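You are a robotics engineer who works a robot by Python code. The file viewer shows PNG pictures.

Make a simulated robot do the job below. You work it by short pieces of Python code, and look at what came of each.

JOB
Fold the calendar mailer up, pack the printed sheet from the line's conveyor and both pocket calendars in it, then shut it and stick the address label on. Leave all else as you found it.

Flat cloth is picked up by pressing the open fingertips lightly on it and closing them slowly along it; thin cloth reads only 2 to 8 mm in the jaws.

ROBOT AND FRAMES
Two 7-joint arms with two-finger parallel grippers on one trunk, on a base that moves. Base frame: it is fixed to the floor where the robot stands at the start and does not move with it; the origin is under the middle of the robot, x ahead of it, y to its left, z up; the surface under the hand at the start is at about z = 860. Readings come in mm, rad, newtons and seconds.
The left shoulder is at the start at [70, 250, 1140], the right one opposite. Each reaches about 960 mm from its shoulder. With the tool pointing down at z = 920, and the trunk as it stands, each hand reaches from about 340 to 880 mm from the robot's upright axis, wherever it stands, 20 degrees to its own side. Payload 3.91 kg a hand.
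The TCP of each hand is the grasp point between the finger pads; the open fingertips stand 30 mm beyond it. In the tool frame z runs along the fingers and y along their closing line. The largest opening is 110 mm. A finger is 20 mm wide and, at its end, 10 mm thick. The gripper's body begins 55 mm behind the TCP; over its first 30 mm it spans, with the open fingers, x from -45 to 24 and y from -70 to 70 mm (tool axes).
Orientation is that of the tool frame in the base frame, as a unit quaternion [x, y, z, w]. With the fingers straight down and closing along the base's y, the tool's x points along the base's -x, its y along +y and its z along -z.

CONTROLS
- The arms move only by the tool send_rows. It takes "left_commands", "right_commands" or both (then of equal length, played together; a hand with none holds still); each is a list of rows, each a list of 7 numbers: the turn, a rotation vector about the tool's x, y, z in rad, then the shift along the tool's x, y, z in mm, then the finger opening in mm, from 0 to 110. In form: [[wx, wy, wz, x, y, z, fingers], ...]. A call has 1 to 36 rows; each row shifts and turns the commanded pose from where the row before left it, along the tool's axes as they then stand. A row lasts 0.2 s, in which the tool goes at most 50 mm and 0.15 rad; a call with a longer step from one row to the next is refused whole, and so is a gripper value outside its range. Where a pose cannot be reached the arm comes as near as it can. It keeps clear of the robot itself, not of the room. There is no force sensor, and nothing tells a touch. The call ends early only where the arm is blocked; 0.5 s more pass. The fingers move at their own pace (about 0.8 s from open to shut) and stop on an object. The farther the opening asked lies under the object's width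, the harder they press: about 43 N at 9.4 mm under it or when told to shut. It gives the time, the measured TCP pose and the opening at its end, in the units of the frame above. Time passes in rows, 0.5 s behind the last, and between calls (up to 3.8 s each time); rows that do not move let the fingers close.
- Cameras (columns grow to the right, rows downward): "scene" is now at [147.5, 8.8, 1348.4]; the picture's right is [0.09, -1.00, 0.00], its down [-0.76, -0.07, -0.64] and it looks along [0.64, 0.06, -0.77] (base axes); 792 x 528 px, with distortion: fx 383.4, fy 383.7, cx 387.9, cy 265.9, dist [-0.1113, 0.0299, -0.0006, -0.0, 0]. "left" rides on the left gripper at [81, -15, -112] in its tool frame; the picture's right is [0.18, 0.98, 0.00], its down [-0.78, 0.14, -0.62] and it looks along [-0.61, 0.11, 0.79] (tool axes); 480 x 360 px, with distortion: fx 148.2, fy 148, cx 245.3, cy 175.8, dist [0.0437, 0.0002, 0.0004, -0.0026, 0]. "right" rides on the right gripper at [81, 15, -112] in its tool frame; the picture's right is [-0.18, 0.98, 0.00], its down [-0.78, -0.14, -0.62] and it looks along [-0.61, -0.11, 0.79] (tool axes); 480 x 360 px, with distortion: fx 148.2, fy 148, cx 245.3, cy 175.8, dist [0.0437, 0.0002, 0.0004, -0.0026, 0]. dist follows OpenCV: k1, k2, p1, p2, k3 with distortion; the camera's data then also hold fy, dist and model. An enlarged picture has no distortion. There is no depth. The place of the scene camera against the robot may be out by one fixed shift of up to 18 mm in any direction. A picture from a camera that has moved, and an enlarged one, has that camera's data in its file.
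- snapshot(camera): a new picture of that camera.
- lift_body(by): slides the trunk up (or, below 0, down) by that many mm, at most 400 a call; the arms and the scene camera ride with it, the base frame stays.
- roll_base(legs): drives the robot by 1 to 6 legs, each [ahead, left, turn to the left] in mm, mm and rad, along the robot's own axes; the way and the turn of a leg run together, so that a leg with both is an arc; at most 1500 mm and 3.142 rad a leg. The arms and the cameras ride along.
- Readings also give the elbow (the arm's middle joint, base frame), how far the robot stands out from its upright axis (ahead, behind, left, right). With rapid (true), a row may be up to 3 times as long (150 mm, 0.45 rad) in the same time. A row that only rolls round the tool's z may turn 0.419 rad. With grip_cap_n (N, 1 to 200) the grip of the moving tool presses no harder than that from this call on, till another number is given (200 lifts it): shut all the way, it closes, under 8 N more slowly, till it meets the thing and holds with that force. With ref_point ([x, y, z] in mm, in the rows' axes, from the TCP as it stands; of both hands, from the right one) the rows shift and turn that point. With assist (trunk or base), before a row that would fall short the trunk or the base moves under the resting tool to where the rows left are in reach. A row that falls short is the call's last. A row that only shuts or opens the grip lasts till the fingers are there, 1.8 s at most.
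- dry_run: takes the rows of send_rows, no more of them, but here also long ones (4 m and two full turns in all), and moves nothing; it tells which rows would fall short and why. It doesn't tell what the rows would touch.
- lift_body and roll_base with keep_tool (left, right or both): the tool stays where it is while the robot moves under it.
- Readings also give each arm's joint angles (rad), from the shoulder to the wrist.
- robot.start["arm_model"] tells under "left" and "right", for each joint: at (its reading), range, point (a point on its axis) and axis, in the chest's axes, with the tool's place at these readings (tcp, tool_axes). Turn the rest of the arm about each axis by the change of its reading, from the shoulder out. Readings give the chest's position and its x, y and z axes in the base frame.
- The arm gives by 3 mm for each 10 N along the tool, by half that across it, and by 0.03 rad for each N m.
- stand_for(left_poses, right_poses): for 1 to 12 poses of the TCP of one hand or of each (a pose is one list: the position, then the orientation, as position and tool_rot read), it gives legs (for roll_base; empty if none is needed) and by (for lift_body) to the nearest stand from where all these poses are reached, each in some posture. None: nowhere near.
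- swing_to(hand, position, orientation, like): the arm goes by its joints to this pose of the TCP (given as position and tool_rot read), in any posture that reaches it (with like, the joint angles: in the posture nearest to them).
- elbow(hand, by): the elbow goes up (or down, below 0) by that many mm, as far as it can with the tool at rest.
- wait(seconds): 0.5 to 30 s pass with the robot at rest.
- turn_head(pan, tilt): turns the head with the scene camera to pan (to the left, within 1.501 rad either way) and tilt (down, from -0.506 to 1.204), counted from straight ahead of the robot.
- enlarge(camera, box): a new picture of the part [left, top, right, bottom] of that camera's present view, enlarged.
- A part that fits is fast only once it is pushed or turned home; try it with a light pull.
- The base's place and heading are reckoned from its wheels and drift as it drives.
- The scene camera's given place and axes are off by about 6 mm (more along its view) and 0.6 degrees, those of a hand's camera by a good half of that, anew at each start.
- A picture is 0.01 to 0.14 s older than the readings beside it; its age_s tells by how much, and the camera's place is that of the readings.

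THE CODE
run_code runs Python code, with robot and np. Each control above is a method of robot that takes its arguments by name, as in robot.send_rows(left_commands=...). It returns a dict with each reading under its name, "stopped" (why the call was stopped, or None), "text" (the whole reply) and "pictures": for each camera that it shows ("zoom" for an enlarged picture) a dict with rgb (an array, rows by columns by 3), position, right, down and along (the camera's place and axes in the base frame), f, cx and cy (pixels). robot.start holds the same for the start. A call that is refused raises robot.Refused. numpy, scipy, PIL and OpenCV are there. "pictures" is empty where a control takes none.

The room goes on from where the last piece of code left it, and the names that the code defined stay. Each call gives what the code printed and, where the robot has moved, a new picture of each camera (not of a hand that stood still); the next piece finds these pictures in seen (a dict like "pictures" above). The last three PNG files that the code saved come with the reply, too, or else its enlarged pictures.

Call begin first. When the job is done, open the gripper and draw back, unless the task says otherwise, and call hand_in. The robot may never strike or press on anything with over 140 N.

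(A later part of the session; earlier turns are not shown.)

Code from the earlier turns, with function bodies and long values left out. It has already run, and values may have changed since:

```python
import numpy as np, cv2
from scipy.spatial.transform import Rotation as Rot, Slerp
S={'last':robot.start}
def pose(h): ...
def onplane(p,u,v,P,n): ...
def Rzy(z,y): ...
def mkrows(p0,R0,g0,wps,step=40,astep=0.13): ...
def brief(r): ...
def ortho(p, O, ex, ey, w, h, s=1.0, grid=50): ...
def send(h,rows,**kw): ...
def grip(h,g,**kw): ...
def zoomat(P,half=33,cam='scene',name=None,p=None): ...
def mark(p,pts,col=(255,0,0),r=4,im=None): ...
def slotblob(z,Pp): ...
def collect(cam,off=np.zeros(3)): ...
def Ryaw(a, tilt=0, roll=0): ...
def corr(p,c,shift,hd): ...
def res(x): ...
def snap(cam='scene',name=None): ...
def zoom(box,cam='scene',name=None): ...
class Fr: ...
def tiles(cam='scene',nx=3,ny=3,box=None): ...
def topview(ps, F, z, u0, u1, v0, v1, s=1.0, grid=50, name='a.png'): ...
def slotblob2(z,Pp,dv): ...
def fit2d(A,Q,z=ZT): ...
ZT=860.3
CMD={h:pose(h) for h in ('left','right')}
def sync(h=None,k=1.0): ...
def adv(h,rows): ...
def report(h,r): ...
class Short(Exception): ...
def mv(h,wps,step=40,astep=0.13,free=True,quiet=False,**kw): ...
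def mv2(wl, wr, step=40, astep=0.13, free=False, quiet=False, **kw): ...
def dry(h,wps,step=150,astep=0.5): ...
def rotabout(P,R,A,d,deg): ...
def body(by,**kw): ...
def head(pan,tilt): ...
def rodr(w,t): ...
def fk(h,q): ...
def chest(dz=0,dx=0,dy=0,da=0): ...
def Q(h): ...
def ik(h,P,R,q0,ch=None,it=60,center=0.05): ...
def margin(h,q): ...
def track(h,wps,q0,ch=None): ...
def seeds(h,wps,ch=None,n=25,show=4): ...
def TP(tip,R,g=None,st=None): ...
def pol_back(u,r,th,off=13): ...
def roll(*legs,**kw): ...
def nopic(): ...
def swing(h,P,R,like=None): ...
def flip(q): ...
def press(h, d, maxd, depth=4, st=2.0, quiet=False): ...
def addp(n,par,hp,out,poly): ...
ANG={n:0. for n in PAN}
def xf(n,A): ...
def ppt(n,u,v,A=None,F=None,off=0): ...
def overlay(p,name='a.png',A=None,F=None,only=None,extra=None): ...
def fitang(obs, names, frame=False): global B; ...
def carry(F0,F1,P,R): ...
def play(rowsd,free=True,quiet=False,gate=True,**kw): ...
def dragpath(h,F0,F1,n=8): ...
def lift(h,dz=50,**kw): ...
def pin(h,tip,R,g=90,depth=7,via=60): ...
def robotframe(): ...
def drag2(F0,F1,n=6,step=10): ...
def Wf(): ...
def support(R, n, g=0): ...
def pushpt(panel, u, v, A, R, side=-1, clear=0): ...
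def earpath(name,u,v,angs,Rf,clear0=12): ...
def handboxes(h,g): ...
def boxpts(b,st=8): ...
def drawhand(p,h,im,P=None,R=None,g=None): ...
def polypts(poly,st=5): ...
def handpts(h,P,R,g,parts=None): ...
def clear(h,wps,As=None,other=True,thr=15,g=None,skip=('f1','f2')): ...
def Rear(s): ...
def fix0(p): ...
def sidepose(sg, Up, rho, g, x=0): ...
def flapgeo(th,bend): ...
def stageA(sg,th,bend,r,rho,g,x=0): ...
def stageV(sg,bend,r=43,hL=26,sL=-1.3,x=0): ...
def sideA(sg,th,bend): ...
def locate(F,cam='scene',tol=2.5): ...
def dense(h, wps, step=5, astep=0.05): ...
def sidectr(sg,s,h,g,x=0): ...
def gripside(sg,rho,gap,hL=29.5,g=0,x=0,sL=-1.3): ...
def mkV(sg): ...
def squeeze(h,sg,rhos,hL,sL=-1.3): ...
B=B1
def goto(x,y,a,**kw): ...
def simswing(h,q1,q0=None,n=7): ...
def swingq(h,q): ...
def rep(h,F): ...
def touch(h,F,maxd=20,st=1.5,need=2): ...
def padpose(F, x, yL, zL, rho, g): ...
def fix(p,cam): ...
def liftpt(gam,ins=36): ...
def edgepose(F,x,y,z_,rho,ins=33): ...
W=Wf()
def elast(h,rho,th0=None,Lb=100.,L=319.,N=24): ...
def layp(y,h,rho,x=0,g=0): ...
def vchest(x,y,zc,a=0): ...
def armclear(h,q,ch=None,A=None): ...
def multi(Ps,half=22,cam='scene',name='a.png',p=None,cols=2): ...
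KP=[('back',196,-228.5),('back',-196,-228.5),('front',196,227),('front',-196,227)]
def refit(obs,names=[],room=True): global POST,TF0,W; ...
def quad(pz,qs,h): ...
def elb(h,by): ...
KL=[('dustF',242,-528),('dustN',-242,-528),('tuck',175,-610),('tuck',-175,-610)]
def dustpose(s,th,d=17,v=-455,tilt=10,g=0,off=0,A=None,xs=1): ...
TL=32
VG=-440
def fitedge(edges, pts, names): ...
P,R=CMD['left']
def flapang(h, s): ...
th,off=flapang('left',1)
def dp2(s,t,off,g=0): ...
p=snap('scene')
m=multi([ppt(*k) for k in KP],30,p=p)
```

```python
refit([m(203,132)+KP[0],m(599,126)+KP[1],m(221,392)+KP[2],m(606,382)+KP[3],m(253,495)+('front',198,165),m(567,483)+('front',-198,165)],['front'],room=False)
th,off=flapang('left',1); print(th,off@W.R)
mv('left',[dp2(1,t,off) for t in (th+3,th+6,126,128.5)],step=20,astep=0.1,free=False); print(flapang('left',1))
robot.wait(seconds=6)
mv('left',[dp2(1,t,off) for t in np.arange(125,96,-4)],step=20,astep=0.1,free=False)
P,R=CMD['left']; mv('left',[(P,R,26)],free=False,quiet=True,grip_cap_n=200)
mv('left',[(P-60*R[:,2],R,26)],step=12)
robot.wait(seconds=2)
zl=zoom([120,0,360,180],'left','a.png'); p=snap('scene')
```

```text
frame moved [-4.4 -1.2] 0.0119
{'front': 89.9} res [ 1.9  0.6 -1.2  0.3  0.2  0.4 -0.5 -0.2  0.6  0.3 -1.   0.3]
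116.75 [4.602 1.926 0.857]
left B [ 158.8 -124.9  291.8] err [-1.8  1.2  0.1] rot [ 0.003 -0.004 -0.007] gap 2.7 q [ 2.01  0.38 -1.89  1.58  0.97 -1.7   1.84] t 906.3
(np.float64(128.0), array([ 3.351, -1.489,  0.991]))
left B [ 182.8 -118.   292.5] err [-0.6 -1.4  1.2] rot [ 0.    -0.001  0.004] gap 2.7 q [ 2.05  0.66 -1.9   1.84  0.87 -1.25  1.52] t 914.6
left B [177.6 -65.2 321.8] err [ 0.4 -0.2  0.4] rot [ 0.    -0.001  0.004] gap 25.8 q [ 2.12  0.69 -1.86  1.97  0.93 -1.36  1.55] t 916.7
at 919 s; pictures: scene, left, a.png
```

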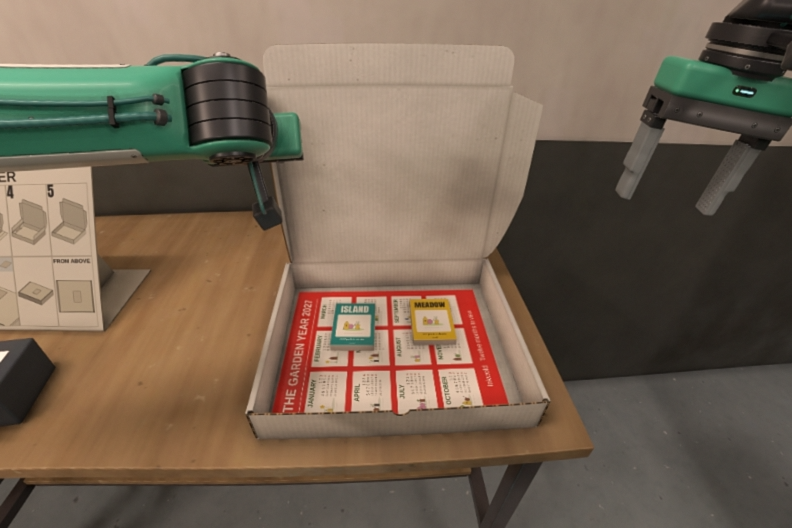

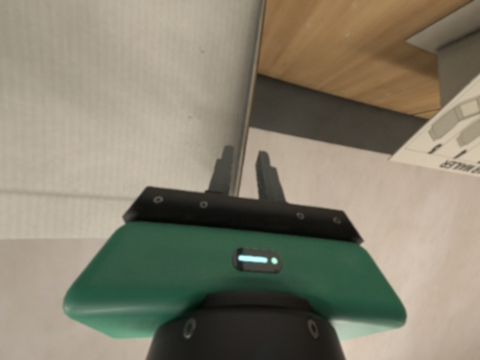

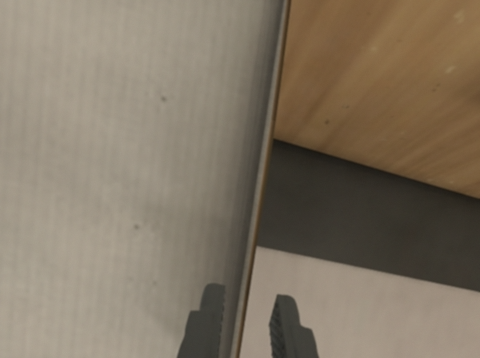

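```python
P,R=CMD['left']
mv('left',[(P-60*R[:,2],R,26),TP(W.p([-40,330,290]),W.R@Ryaw(-0.2,0.8),26)],step=30)
p=snap('scene'); ANG['dustF']=97
m=multi([ppt(*k) for k in KP],30,p=p); m2=multi([ppt(*k) for k in KL[:2]+[('dustF',242,-366),('dustN',-242,-366)]],35,p=p,name='b.png')
```

```text
left B [334.8  60.6 311.1] err [ 0.5 -0.5  0.2] rot [ 0.003 -0.001  0.003] gap 25.8 q [ 2.25  1.31 -1.8   2.23  1.4  -1.24  0.83] t 921.3
at 921 s; pictures: scene, left, a.png, b.png
```

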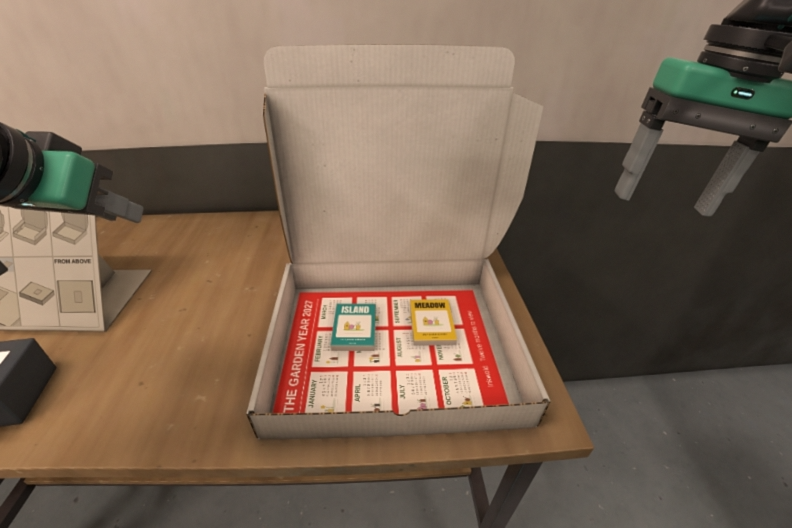

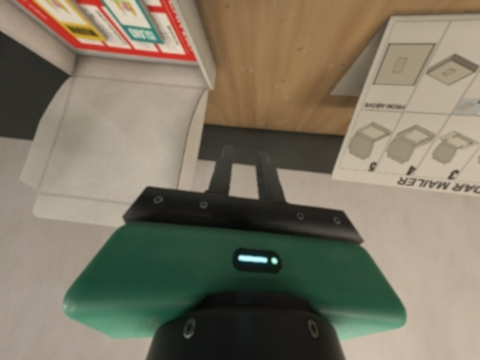

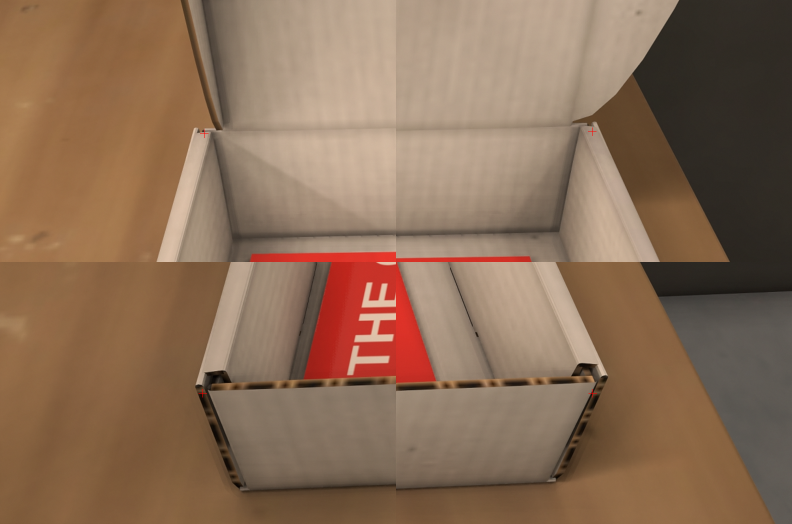

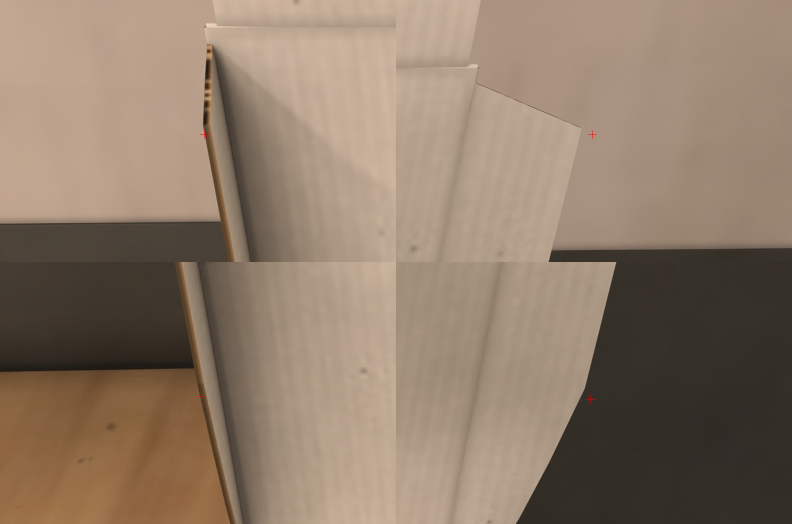

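```python
refit([m(199,130)+KP[0],m(591,124)+KP[1],m(211,386)+KP[2],m(594,378)+KP[3],m(243,489)+('front',198,165),m(554,480)+('front',-198,165)],['front'],room=False)
fitedge([],[m2(206,125)+KL[0],m2(581,128)+KL[1],m2(201,384)+('dustF',242,-366),m2(585,388)+('dustN',-242,-366)],['lid','dustF'])
ANG['lid']=1.8
wps=[TP(W.p([-60,-340,300]),W.R@Ryaw(0.5,0.6),50),TP(W.p([70,-310,310]),W.R@Ryaw(1.1,0.9),50),dustpose(-1,1,d=80,g=44,tilt=TL,v=VG-15)]
dd=dense('right',wps,30,0.15); clear('right',dd,thr=60,skip=())
dry('right',wps+[dustpose(-1,t,d=20,g=0,tilt=TL,v=VG) for t in range(0,131,10)])
mv('right',wps,step=30)
zr=zoom([160,60,320,180],'right'); overlay(zr,'a.png',only=['lid','dustN'])
```

```text
frame moved [-0.9 -3.7] 0.0087
{'front': 90.0} res [ 2.   0.4 -1.5  0.2  0.1  0.3 -0.3 -0.1  0.1  0.3 -0.3  0.1]
{'lid': 0.6, 'dustF': 96.0} res [ 0.2 -0.4 -0.7 -0.6 -0.1  1.5 -0.9  1.2]
right clear: {'dustN': (30, 'f2', 15)}
right 19 rows: every row is in reach
right B [-294.  -153.8  307.3] err [-1.6  1.8  0.3] rot [-0.005 -0.002 -0.   ] gap 44.5 q [ 1.62  0.52 -1.06  0.58  2.17 -1.74 -1.34] t 925.3
at 925 s; pictures: scene, right, a.png
```

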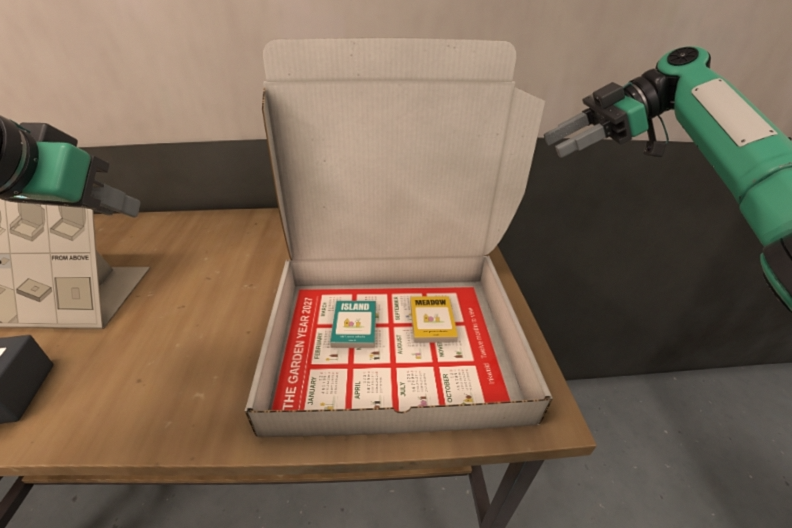

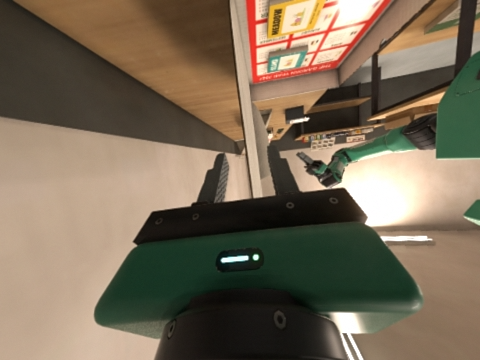

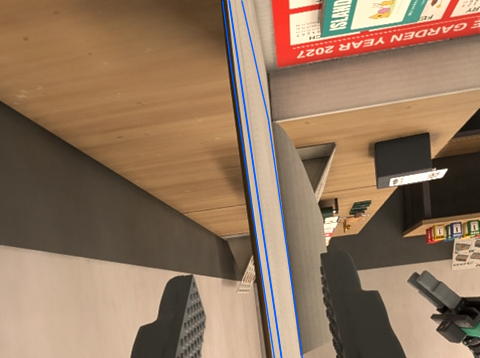

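```python
ANG['lid']=1.5
mv('right',[dustpose(-1,1,d=20,g=44,tilt=TL,v=VG)],step=12)
P,R=CMD['right']
mv('right',[(P,R,0)],free=False,grip_cap_n=15); mv('right',[(P,R,0)],free=False)
mv('right',[dustpose(-1,t,d=20,g=0,tilt=TL,v=VG) for t in range(5,114,4)],step=20,astep=0.1,free=False)
p=snap('scene'); m=multi([ppt(*k) for k in KP],30,p=p)
```

```text
right B [-233.3 -158.6  290.3] err [-0.9 -0.4 -1.8] rot [-0.002 -0.    -0.003] gap 44.5 q [ 1.58  0.5  -1.09  0.73  2.2  -1.62 -1.25] t 927.6
right B [-232.6 -157.7  291.8] err [0.3 0.7 0.6] rot [0.007 0.005 0.   ] gap 2.6 q [ 1.58  0.5  -1.09  0.72  2.19 -1.63 -1.25] t 930.6
right B [-232.6 -157.7  291.8] err [0.3 0.7 0.6] rot [0.007 0.005 0.   ] gap 2.6 q [ 1.58  0.5  -1.09  0.72  2.19 -1.63 -1.25] t 930.9
right B [-168.1 -115.   291.8] err [1.2 2.2 0.8] rot [0.004 0.004 0.004] gap 2.6 q [ 1.74  0.54 -1.49  1.7   0.7  -1.59  1.43] t 937.1
at 937 s; pictures: scene, right, a.png
```

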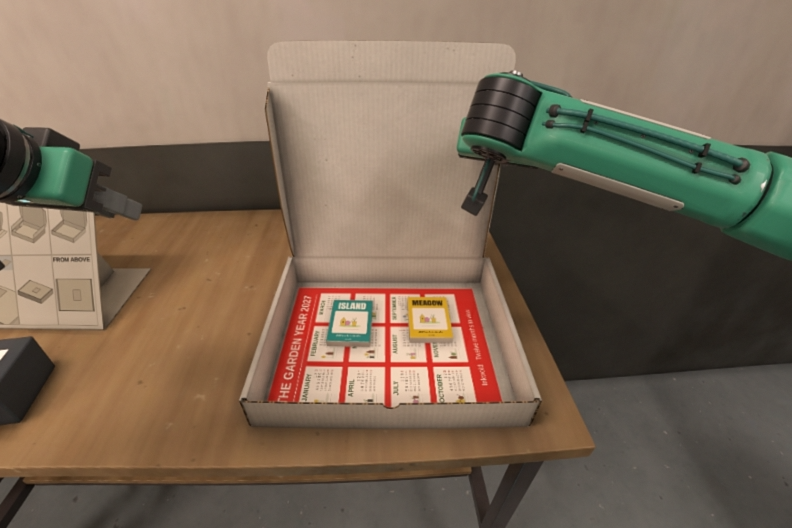

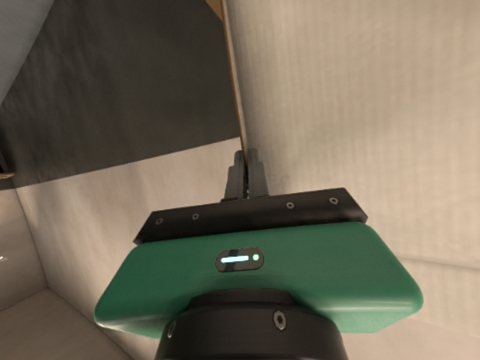

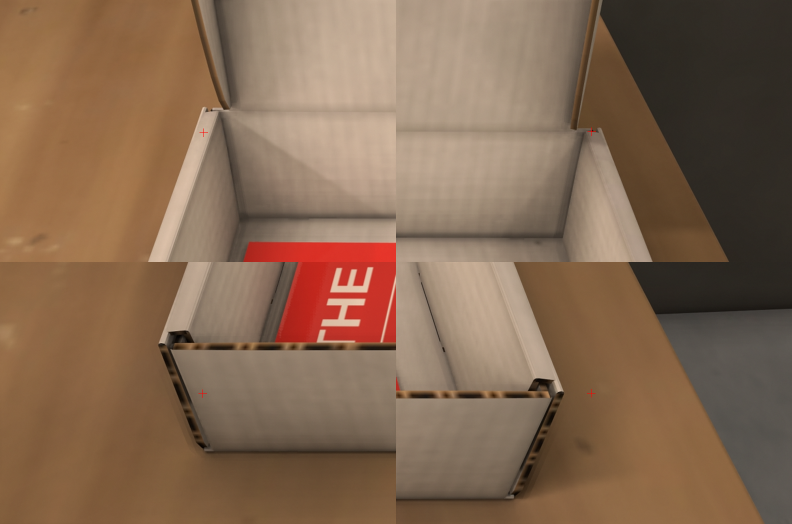

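```python
refit([m(208,109)+KP[0],m(595,130)+KP[1],m(174,346)+KP[2],m(549,395)+KP[3],m(205,449)+('front',198,165),m(513,497)+('front',-198,165)],['front'],room=False)
th,off=flapang('right',-1); print(th,off@W.R)
mv('right',[dp2(-1,t,off) for t in list(np.arange(th+3,126,3))+[128.5]],step=20,astep=0.1,free=False); print(flapang('right',-1))
robot.wait(seconds=6)
mv('right',[dp2(-1,t,off) for t in np.arange(125,96,-4)],step=20,astep=0.1,free=False)
P,R=CMD['right']; mv('right',[(P,R,26)],free=False,quiet=True,grip_cap_n=200)
mv('right',[(P-60*R[:,2],R,26)],step=12)
P,R=CMD['right']
mv('right',[(P-60*R[:,2],R,26),TP(W.p([-40,-330,290]),W.R@Ryaw(0.2,0.8),26)],step=30)
p=snap('scene'); ANG['dustN']=96
m=multi([ppt(*k) for k in KP],30,p=p); m2=multi([ppt(*k) for k in KL],35,p=p,name='b.png')
```

```text
frame moved [ 6.5 -8.9] -0.0445
{'front': 89.6} res [ 1.8  0.6 -1.2  0.6 -0.4  0.2  0.  -0.3  0.7  0.4 -0.8  0. ]
110.25 [-2.71   1.558  0.796]
right B [-156.1 -120.6  292.6] err [1.  0.1 0.6] rot [0.007 0.006 0.006] gap 2.6 q [ 1.77  0.38 -1.53  1.52  0.7  -1.83  1.6 ] t 938.9
(np.float64(128.25), array([-1.472,  3.579,  1.414]))
right B [-179.7 -110.2  291.4] err [ 0.2  1.1 -0.3] rot [ 0.007 -0.    -0.002] gap 2.6 q [ 1.73  0.65 -1.46  1.77  0.76 -1.39  1.26] t 947.4
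right B [-173.   -58.2  324.9] err [0.7 1.8 2.7] rot [-0.002  0.001 -0.001] gap 25.4 q [ 1.78  0.69 -1.43  1.91  0.81 -1.5   1.3 ] t 950.0
right B [-334.5   60.8  311.6] err [-0.2 -0.3  0.7] rot [ 0.002 -0.002  0.001] gap 25.4 q [ 1.78  1.25 -1.29  2.12  1.38 -1.31  0.7 ] t 952.9
at 953 s; pictures: scene, right, a.png, b.png
```

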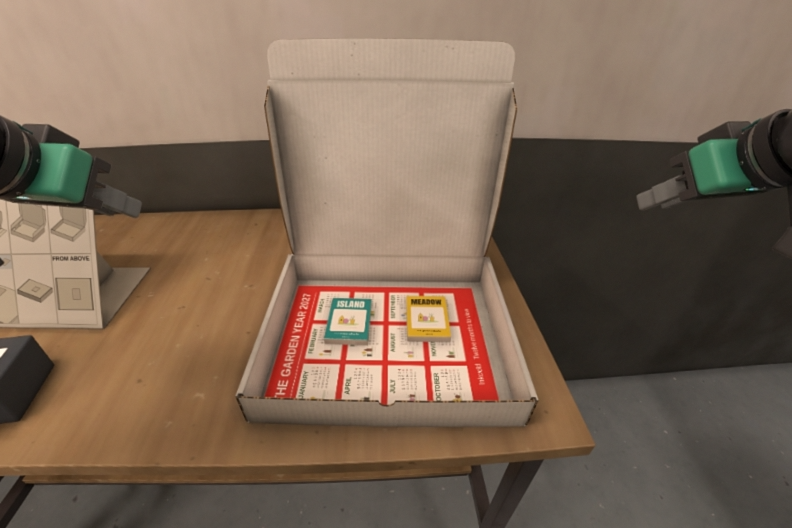

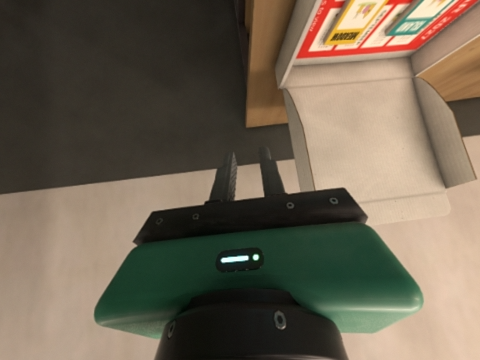

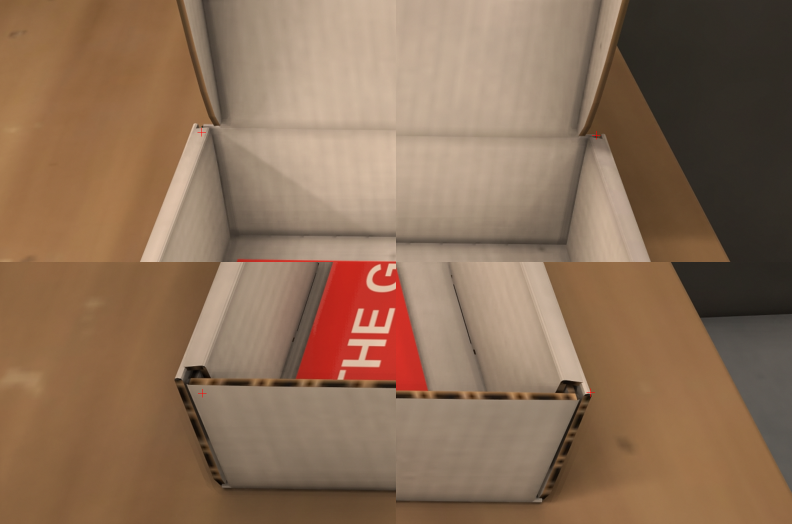

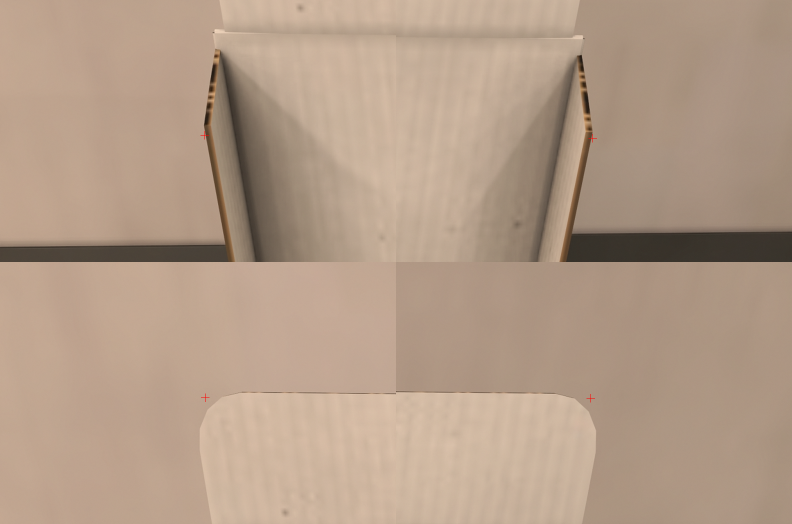

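```python
refit([m(199,126)+KP[0],m(599,136)+KP[1],m(190,382)+KP[2],m(576,397)+KP[3],m(224,487)+('front',198,165),m(541,500)+('front',-198,165)],['front'],room=False)
fitedge([],[m2(207,126)+KL[0],m2(589,132)+KL[1],m2(214,31)+('lid',188,-553),m2(583,37)+('lid',-188,-553)],['lid','dustF','dustN'])
for nm,q in (('lidL',m2(214,33)),('lidR',m2(583,39)),('tuckL',m2(300,393)),('tuckR',m2(500,393))):
    print(nm,W.inv(onplane(*q,W.p([165-7,0,388]),W.R[:,0])).round(1))
def tuckpose(th,u=0,d=20,g=0,skew=0,xs=1,A=None,off=0):
    AA=dict(ANG); AA.update(A or {}); AA['tuck']=th
    c=ppt('tuck',u,-553,AA); f=ppt('tuck',u,-554,AA)-c; e=ppt('tuck',u+1,-553,AA)-c; t=np.radians(skew); nn=ppt('tuck',u,-553,AA,off=1)-c
    zt=-f*np.cos(t)+e*np.sin(t); xt=xs*(f*np.sin(t)+e*np.cos(t)); R=np.stack([xt,np.cross(zt,xt),zt],1)
    return TP(c+d*f+off*nn,R,g)
print(S['last']['chest position'])
for h,s in (('left',1),('right',-1)):
  for xs in (1,-1):
    for dz in (0,150,280):
        for sk in (0,25):
            ch=chest(dz); ths=list(range(0,135,9))
            wp=[TP(W.p([0,s*250,420]),W.R@Ryaw(-xs*0.7,0.5))]+[tuckpose(0,s*60,d=80,skew=-s*sk,xs=xs)]+[tuckpose(t,s*60,skew=-s*sk,xs=xs) for t in ths]
            tk=track(h,wp,Q(h),ch); qs=np.array([t[0] for t in tk])
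            print(h,xs,dz,sk,'err',round(max(t[1] for t in tk),1),'q6',qs[1:,5].min().round(2),qs[1:,5].max().round(2),'jump',round(max(t[4] for t in tk[2:]),2),qs[1].round(2),qs[-1].round(2))
```

```text
frame moved [ 2.7 -1.1] -0.0144
{'front': 89.6} res [ 1.6  0.4 -1.6  0.4  0.1  0.1  0.2 -0.1  0.5  0.2 -0.7  0.4]
{'lid': 0.3, 'dustF': 95.9, 'dustN': 95.1} res [-0.  -0.3  0.  -0.2  0.7  1.7 -1.   1.6]
lidL [158.  186.8 390.8]
lidR [ 158.  -187.2  390.7]
tuckL [158.  134.6 447.6]
tuckR [ 158.  -136.5  447.6]
[-26.5, -146.1, 1133.5]
left 1 0 0 err 101.6 q6 -1.91 -0.86 jump 0.3 [ 2.17 -0.05 -1.79  0.36  2.05 -1.91 -1.12] [ 2.    0.29 -2.24  1.65 -0.34 -1.55  0.69]
left 1 0 25 err 64.6 q6 -1.83 -0.55 jump 0.39 [ 2.09  0.07 -1.6   0.37  2.22 -1.83 -1.07] [ 1.49  0.63 -1.5   1.68 -0.95 -0.72  0.43]
left 1 150 0 err 323.3 q6 -1.9 -0.74 jump 0.97 [ 1.94 -0.21 -1.95  0.06  2.06 -1.9  -1.29] [ 1.24 -0.37 -2.54  0.06 -0.29 -1.37  1.09]
left 1 150 25 err 0.0 q6 -1.68 -0.59 jump 0.38 [ 1.92  0.1  -1.66  0.46  2.18 -1.68 -1.12] [ 1.2   0.6  -1.47  1.59 -1.32 -0.8   0.6 ]
left 1 280 0 err 0.1 q6 -1.7 -0.9 jump 0.29 [ 1.85  0.03 -1.88  0.6   1.97 -1.63 -1.03] [ 1.42  0.22 -2.22  1.33 -0.72 -1.7   0.78]
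left 1 280 25 err 0.0 q6 -1.43 -0.52 jump 0.42 [ 1.78  0.25 -1.71  0.78  2.16 -1.43 -1.06] [ 1.01  0.52 -1.47  1.38 -1.62 -0.91  0.8 ]
left -1 0 0 err 103.8 q6 -1.87 -0.8 jump 0.49 [ 2.21 -0.07 -2.07  0.37  2.34 -1.87  1.99] [ 0.96  0.22 -0.78  1.65 -1.03 -0.8   2.93]
left -1 0 25 err 65.0 q6 -1.83 -0.26 jump 0.41 [ 2.1   0.07 -1.64  0.36  2.26 -1.83  2.07] [ 0.94  0.37 -0.67  1.68 -0.64 -0.26  2.69]
left -1 150 0 err 448.1 q6 -1.9 -0.63 jump 0.86 [ 1.94 -0.21 -1.91  0.06  2.02 -1.9   1.85] [ 1.51 -0.37 -0.62  0.06 -1.07 -0.64  2.97]
left -1 150 25 err 0.2 q6 -1.68 0.17 jump 0.36 [ 1.92  0.1  -1.64  0.46  2.16 -1.68  2.02] [ 0.55  0.06 -0.29  1.59 -1.    0.17  2.6 ]
left -1 280 0 err 402.2 q6 -1.67 -0.17 jump 0.48 [ 1.81  0.04 -1.75  0.6   1.84 -1.67  2.12] [ 0.03 -0.11 -0.17  1.58 -1.7  -0.19  2.97]
left -1 280 25 err 0.2 q6 -1.46 0.54 jump 0.36 [ 1.75  0.25 -1.61  0.78  2.06 -1.46  2.1 ] [ 0.4  -0.15 -0.04  1.38 -0.94  0.54  2.26]
right 1 0 0 err 108.8 q6 -1.88 -0.83 jump 0.51 [ 2.2  -0.09 -2.01  0.36  2.3  -1.88  2.03] [ 0.98  0.2  -0.81  1.63 -1.04 -0.83  2.93]
right 1 0 25 err 65.4 q6 -1.83 -0.29 jump 0.37 [ 2.09  0.05 -1.54  0.36  2.16 -1.83  2.1 ] [ 0.95  0.34 -0.7   1.67 -0.67 -0.29  2.69]
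right 1 150 0 err 442.6 q6 -1.9 -0.6 jump 0.65 [ 1.93 -0.22 -1.57  0.06  1.68 -1.9   1.88] [ 1.51 -0.37 -0.73  0.06 -0.96 -0.61  2.97]
right 1 150 25 err 0.2 q6 -1.76 0.16 jump 0.38 [ 1.84  0.06 -1.26  0.43  1.79 -1.76  2.07] [ 0.55  0.02 -0.29  1.58 -1.06  0.16  2.61]
right 1 280 0 err 391.5 q6 -1.78 -0.29 jump 0.5 [ 1.71 -0.01 -1.38  0.55  1.48 -1.78  2.14] [ 0.09 -0.02 -0.26  1.56 -1.66 -0.34  2.97]
right 1 280 25 err 0.3 q6 -1.61 0.54 jump 0.38 [ 1.6   0.2  -1.2   0.77  1.68 -1.61  2.17] [ 0.4  -0.19 -0.03  1.37 -0.96  0.54  2.24]
right -1 0 0 err 104.1 q6 -1.93 -0.95 jump 0.32 [ 2.15 -0.06 -1.67  0.36  1.93 -1.93 -1.09] [ 2.01  0.24 -2.25  1.63 -0.3  -1.56  0.69]
right -1 0 25 err 64.6 q6 -1.86 -0.61 jump 0.37 [ 2.04  0.05 -1.3   0.38  1.91 -1.86 -1.01] [ 1.31  0.57 -1.25  1.67 -0.94 -0.61  0.23]
right -1 150 0 err 313.6 q6 -1.9 -0.71 jump 0.97 [ 1.94 -0.22 -1.67  0.06  1.78 -1.9  -1.26] [ 1.24 -0.37 -2.54  0.06 -0.32 -1.36  1.09]
right -1 150 25 err 0.0 q6 -1.74 -0.57 jump 0.41 [ 1.85  0.06 -1.34  0.43  1.87 -1.74 -1.08] [ 0.96  0.5  -1.11  1.58 -1.46 -0.58  0.49]
right -1 280 0 err 0.2 q6 -1.72 -1.15 jump 0.28 [ 1.76 -0.   -1.58  0.56  1.67 -1.72 -1.  ] [ 1.38  0.21 -2.15  1.31 -0.77 -1.67  0.73]
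right -1 280 25 err 0.0 q6 -1.53 -0.54 jump 0.4 [ 1.67  0.22 -1.39  0.77  1.86 -1.53 -0.99] [ 0.83  0.44 -1.18  1.37 -1.83 -0.73  0.8 ]
at 953 s; pictures: none, as the robot has not moved
```

```python
ANG['lid']=1.3
body(280,keep_tool='left')
UT=-50; SK=22
def tp(th,d=20,g=0,off=0,A=None): return tuckpose(th,UT,d=d,g=g,skew=SK,xs=-1,off=off,A=A)
wps=[TP(W.p([10,-230,520]),W.R@Ryaw(0.8,0.6),44),tp(0,d=90,g=44)]
dd=dense('right',wps,30,0.15); clear('right',dd,thr=60,skip=())
ths=list(range(0,116,5)); clear('right',[tp(t,g=3) for t in ths],[{'tuck':t} for t in ths],thr=50)
dry('right',wps+[tp(t) for t in range(0,116,8)])
mv('right',wps,step=30)
zr=zoom([130,30,370,210],'right'); overlay(zr,'a.png',only=['lid','tuck'])
```

```text
chest [-26.4, -146.2, 1410.1] None
right clear: {'tuck': (34, 'f2', 12)}
right clear: {'lid': (29, 'f1u', 23), 'tuck': (2, 'f1u', 23), 'dustN': (29, 'cam', 23)}
right 19 rows: every row is in reach
right B [ -59.1 -152.3  506.6] err [ 2.2  2.7 -0.4] rot [-0.    -0.001  0.003] gap 43.8 q [ 1.7   0.22 -1.4   0.85  1.82 -1.55 -0.91] t 961.4
at 961 s; pictures: scene, right, a.png
```

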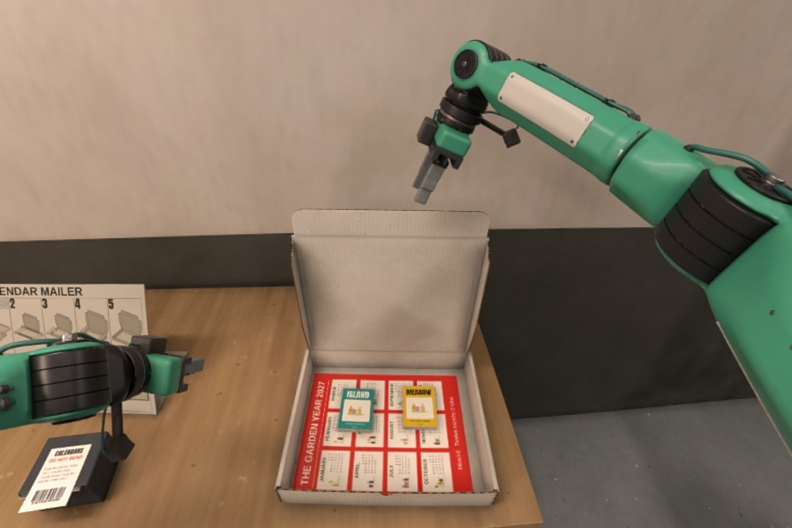

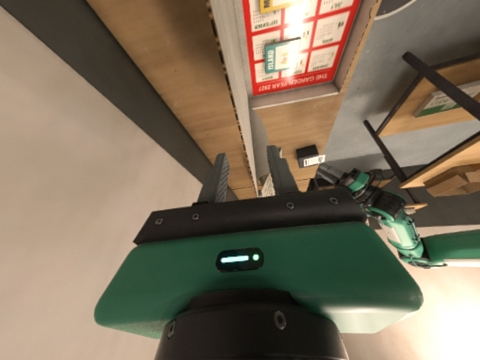

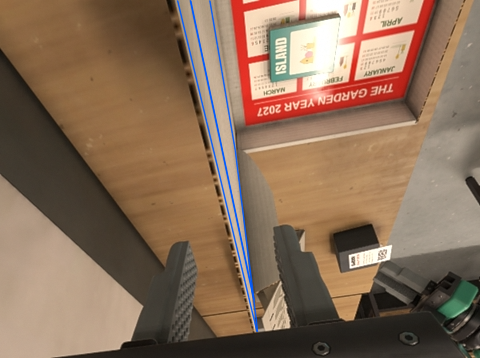

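```python
ANG['lid']=0.8; UT=-38
def tp(th,d=20,g=0,off=0,A=None):
    w=tuckpose(th,UT,d=d,g=g,skew=SK,xs=-1,off=off,A=A); return (w[0]+[0,0,1.5],w[1],g)
mv('right',[tp(0,d=75,g=44),tp(0,d=20,g=44)],step=12)
P,R=CMD['right']
mv('right',[(P,R,0)],free=False,grip_cap_n=15); mv('right',[(P,R,0)],free=False)
mv('right',[tp(t) for t in range(4,61,4)],step=20,astep=0.1,free=False)
ANG['tuck']=60; p=snap('scene'); overlay(p,'a.png',only=['lid','tuck','front'])
```

```text
right B [ -48.8 -160.2  438.4] err [ 0.5 -0.4 -0.2] rot [0.002 0.008 0.004] gap 43.8 q [ 1.6   0.2  -1.4   0.84  1.77 -1.48 -0.93] t 963.7
right B [ -49.1 -159.8  438.9] err [-0.1  0.2  0.4] rot [-0.001  0.001 -0.001] gap 2.6 q [ 1.6   0.21 -1.39  0.85  1.76 -1.48 -0.93] t 967.2
right B [ -47.8 -159.7  438.7] err [1.2 0.3 0.2] rot [-0.001  0.001 -0.001] gap 2.6 q [ 1.6   0.21 -1.39  0.85  1.76 -1.48 -0.93] t 967.5
right B [ -50.6 -119.3  414.3] err [-1.4 -0.6  0.2] rot [ 0.017  0.003 -0.   ] gap 2.9 q [ 1.47  0.56 -1.55  1.72  0.56 -0.84 -0.24] t 971.0
at 971 s; pictures: scene, right, a.png
```

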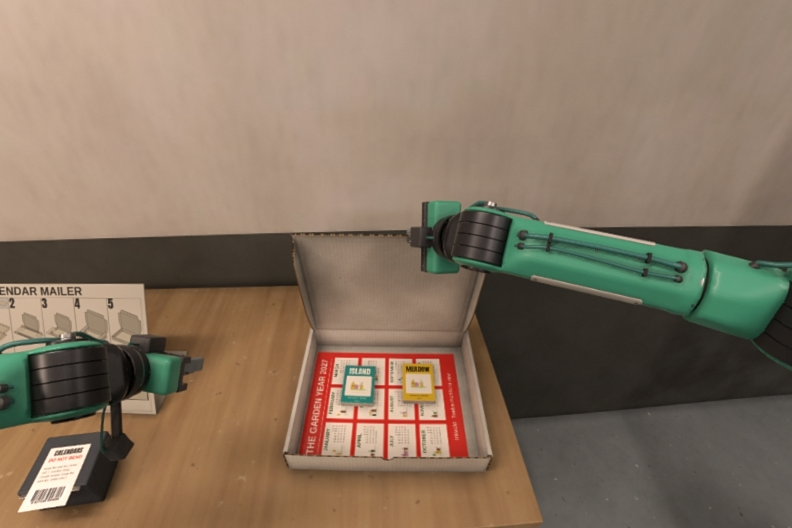

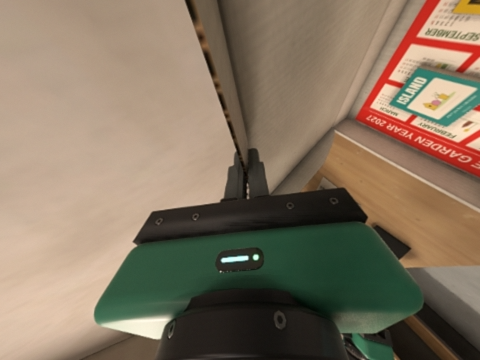

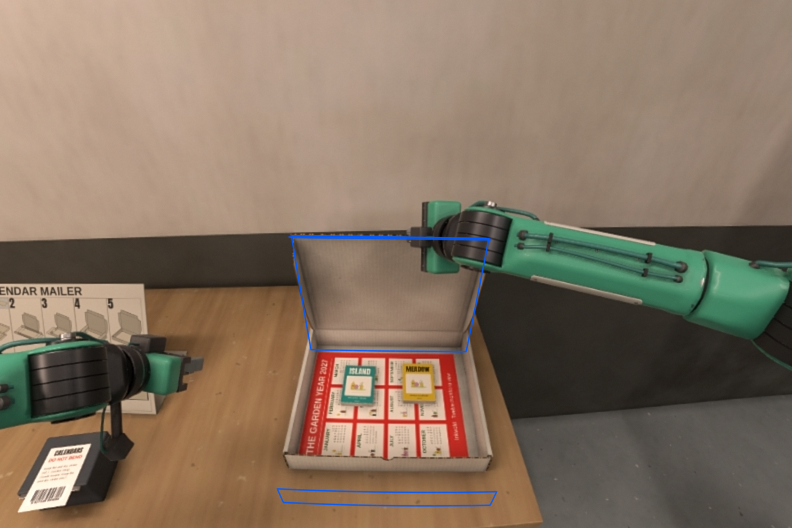

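```python
Fg=Fr(W.p([68,0,0])[:2],B.a,ZT)
m=multi([ppt(*k,F=Fg) for k in KP],26,p=p); za=zoom([250,200,530,490],'scene','b.png'); l=zoom([0,0,260,195],'left','c.png')
```

```text
at 971 s; pictures: a.png, b.png, c.png
```

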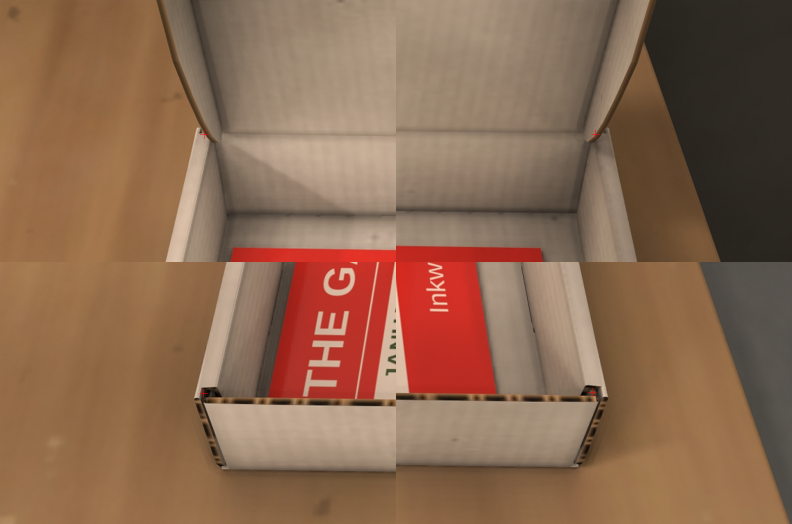

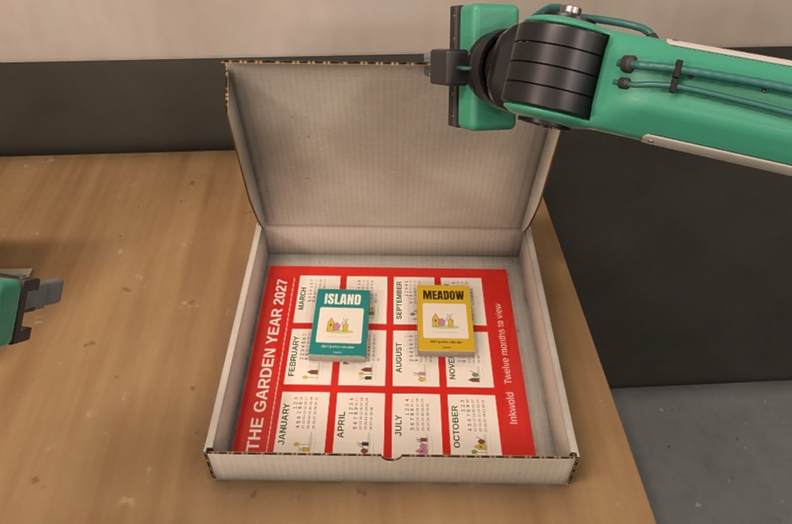

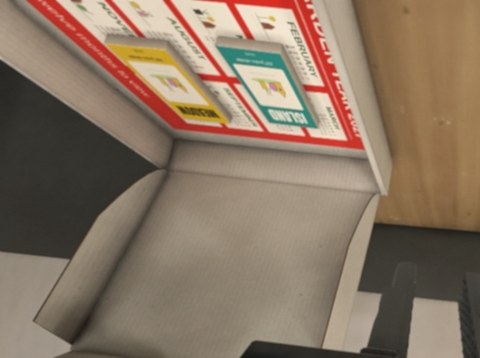

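```python
P,R=pose('right'); w=tp(60); 
cr=ppt('tuck',UT,-553)+[0,0,1.5]   # crease point in the hand
refit([m(206,400)+KP[2],m(598,399)+KP[3],m(221,468)+('front',198,165),m(578,465)+('front',-198,165)],[],room=False)
print('back corners',[W.inv(onplane(*q,W.p([165,0,0]),W.R[:,0])).round(1) for q in (m(201,131),m(604,131))])
print('crease in new frame',W.inv(cr).round(1)); c=W.inv(cr); la=np.degrees(np.arctan2(165-c[0],c[2]-65)); print('lid',la,'len',np.hypot(165-c[0],c[2]-65))
mv('right',[(CMD['right'][0],CMD['right'][1],0)],free=False,grip_cap_n=40,quiet=True)
UT=c[1]
for a in (la,8,4,1):
    ww=tp(60-(la-0.8),A={'lid':a}); print(round(a,1),W.inv(ww[0]).round(1),(W.inv(ww[0])-W.inv(P)).round(1),np.degrees(Rot.from_matrix(ww[1]@R.T).as_rotvec()@W.R).round(1))
```

```text
frame moved [ -1.6 -65.7] 0.0005
{} res [-0.1 -0.6 -0.6 -1.   1.2  0.9 -0.6  1.2]
back corners [array([165. , 198. ,  69.4]), array([ 165. , -197.9,   69.1])]
crease in new frame [ 94.7 -36.4 390.8]
lid 12.169788416334322 len 333.25760446921294
12.2 [ 54.9 -47.7 406.8] [ 1.3  1.4 -7.5] [ 0.2 -1.   0.1]
8 [ 79.9 -47.7 413.9] [26.3  1.4 -0.4] [0.2 3.2 0. ]
4 [104.4 -47.7 419. ] [50.8  1.4  4.7] [0.2 7.2 0. ]
1 [122.9 -47.7 421.7] [69.3  1.4  7.4] [ 0.2 10.2  0. ]
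at 972 s; pictures: scene
```

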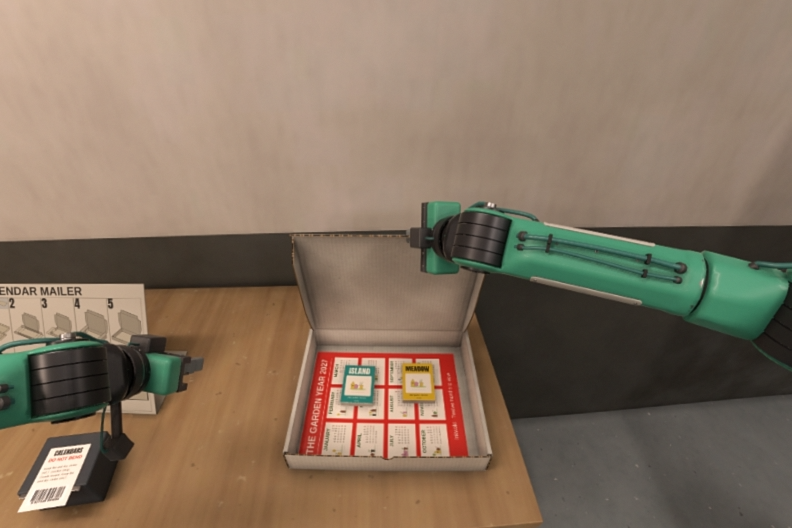

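```python
P,R=CMD['right']
for dz in (3,6,8,10):
    mv('right',[(P+[0,0,-dz],R,0)],free=False,quiet=True); print(dz,((pose('right')[0]-CMD['right'][0])@W.R).round(1))
base=P-tp(60-(la-0.8),A={'lid':la})[0]; print(base@W.R)
```

```text
3 [ 0.4 -0.8  0.2]
6 [-0.  -0.5  0.5]
8 [-1.2  1.   1.6]
10 [-1.4  1.   3.3]
[-1.851  0.02   7.261]
at 975 s; pictures: scene, right
```

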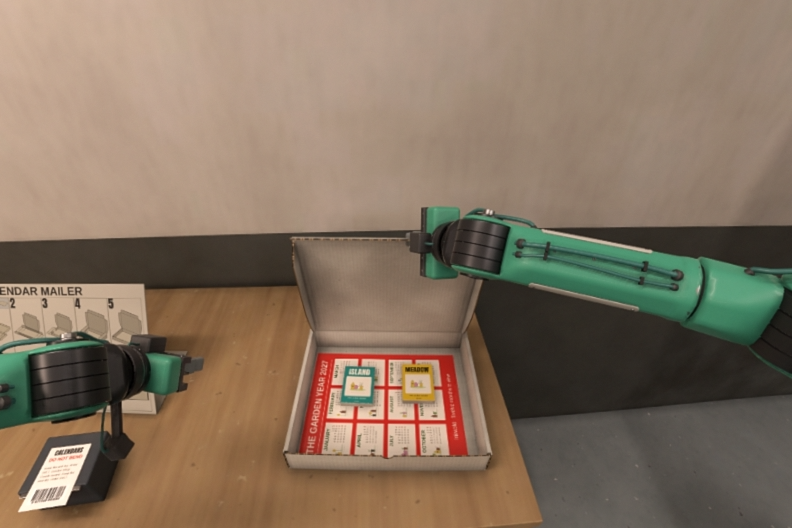

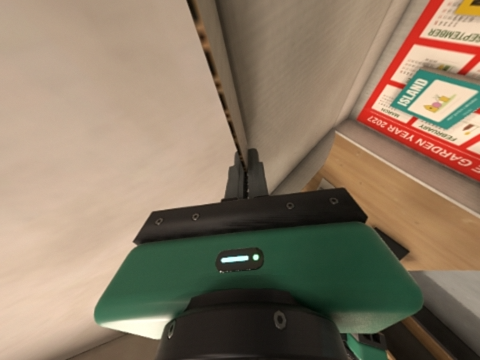

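```python
def tq(th,lid,dz=-1.5,g=0):
    w=tp(th,A={'lid':lid}); return (w[0]+W.d([-1.8,0,dz]),w[1],g)
def lag(h): return ((pose(h)[0]-CMD[h][0])@W.R).round(1), np.round(Rot.from_matrix(pose(h)[1]@CMD[h][1].T).as_rotvec()@W.R,3)
dry('right',[tq(60.8-a,a) for a in (10,5,0)]+[tq(t,0) for t in range(70,115,10)])
mv('right',[tq(60.8-a,a) for a in np.arange(11,-0.1,-1)],step=20,free=False,quiet=True); print(lag('right'))
ANG['lid']=0
mv('right',[tq(t,0) for t in range(64,81,4)],step=20,free=False,quiet=True); print(lag('right'))
ANG['tuck']=80; p=snap('scene'); overlay(p,'a.png',only=['lid','tuck','front'])
```

```text
right 8 rows: every row is in reach
(array([ 0.5, -0.7,  1.1]), array([-0.002,  0.011,  0.003]))
(array([-1.9,  0.8,  0.6]), array([-0.003,  0.002, -0.003]))
at 979 s; pictures: scene, right, a.png
```

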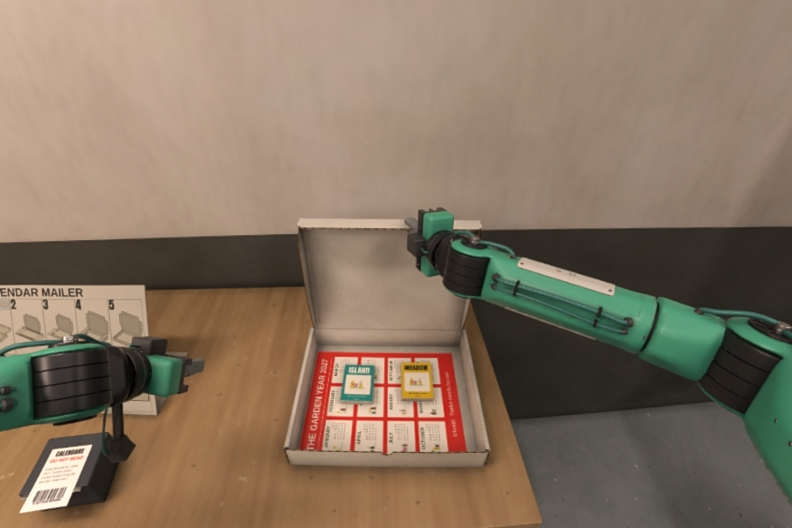

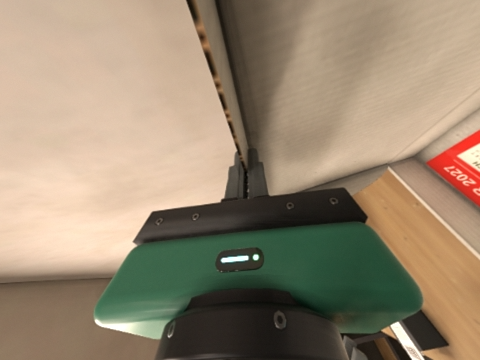

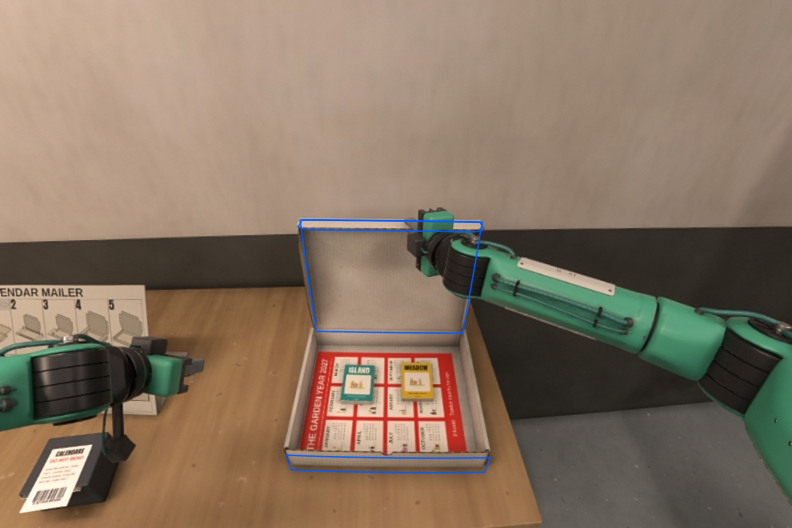

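```python
mv('right',[tq(80,0,-4)],free=False,quiet=True); print(lag('right'))
mv('right',[tq(t,l_,-4) for t,l_ in [(83,-1),(86,-2),(89,-3),(92,-3),(95,-3)]],step=20,free=False,quiet=True); print(lag('right'))
p=snap('scene'); m=multi([ppt(*k) for k in KP],26,p=p)
```

```text
(array([-1.7,  0.8,  2.7]), array([-0.001, -0.003,  0.   ]))
(array([-0.6,  0.9,  2. ]), array([-0.002,  0.005,  0.002]))
at 981 s; pictures: scene, right, a.png
```

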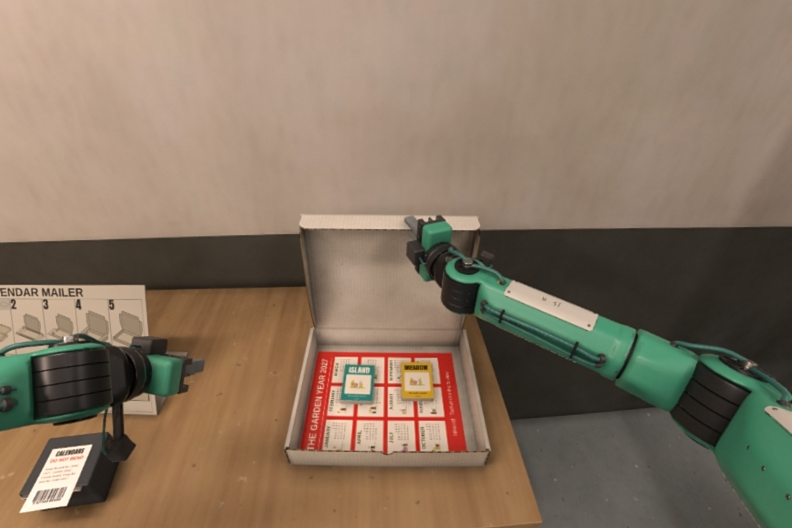

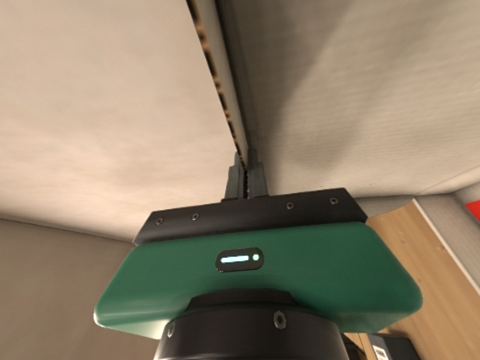

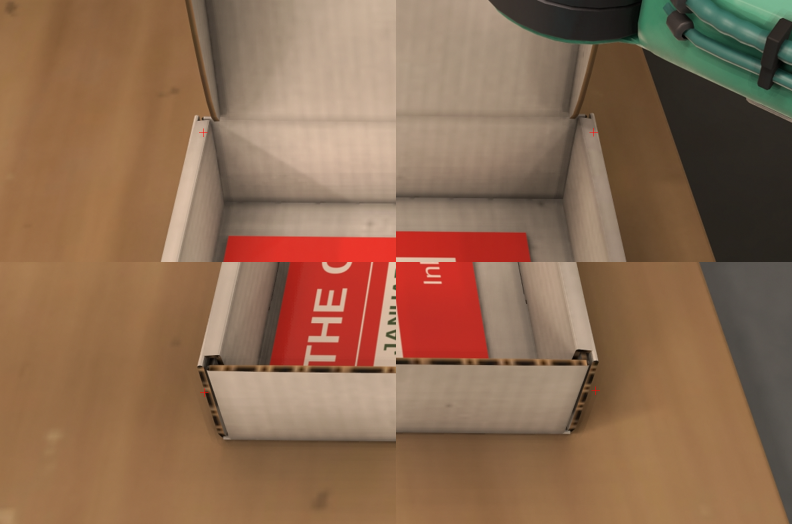

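```python
mv('right',[tq(t,-3,-4) for t in (99,103,107,111)]+[tq(t,-3,-3.5) for t in (107,102,97,92,87,82,77,73)],step=20,free=False,quiet=True); print(lag('right'))
mv('right',[tq(73,-3,-0.5)],free=False,quiet=True); print(lag('right'))
P,R=CMD['right']; mv('right',[(P,R,30)],free=False,quiet=True,grip_cap_n=200)
mv('right',[(P-70*R[:,2],R,30)],step=12)
mv('right',[TP(W.p([-20,-250,420]),W.R@Ryaw(0.7,0.8),30)],step=30)
p=snap('scene'); 
refit([m(199,117)+KP[0],m(590,115)+KP[1],m(208,367)+KP[2],m(587,363)+KP[3],m(224,437)+('front',198,165),m(571,432)+('front',-198,165)],['front'],room=False)
ANG.update(tuck=70,lid=1); m=multi([ppt(*k) for k in KP],26,p=p); m2=multi([ppt('lid',188,-553),ppt('lid',-188,-553)],22,p=p,name='b.png'); za=zoom([270,190,510,350],'scene'); overlay(za,'c.png',only=['lid','tuck','dustF','dustN'])
```

```text
(array([0.2, 0.5, 2.2]), array([-0.002, -0.006, -0.001]))
(array([2. , 0.8, 2. ]), array([-0.005,  0.003,  0.002]))
right B [-74.9 -75.  429. ] err [-1.  -0.7  0.6] rot [0.003 0.005 0.002] gap 29.9 q [ 1.37  0.6  -1.45  1.71  0.34 -0.77 -0.26] t 988.5
right B [-261.1   36.6  440. ] err [ 2.8  0.2 -0.9] rot [-0.002 -0.    -0.003] gap 29.9 q [ 1.34  1.07 -1.21  1.9   1.42 -0.96  0.14] t 991.8
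frame moved [  1.2 -11.4] 0.0029
{'front': 89.4} res [ 2.2  0.2 -1.8  0.1  0.1  0.2  0.3 -0.2  0.6  0.5 -1.4  0.3]
at 992 s; pictures: scene, right, a.png, b.png, c.png
```

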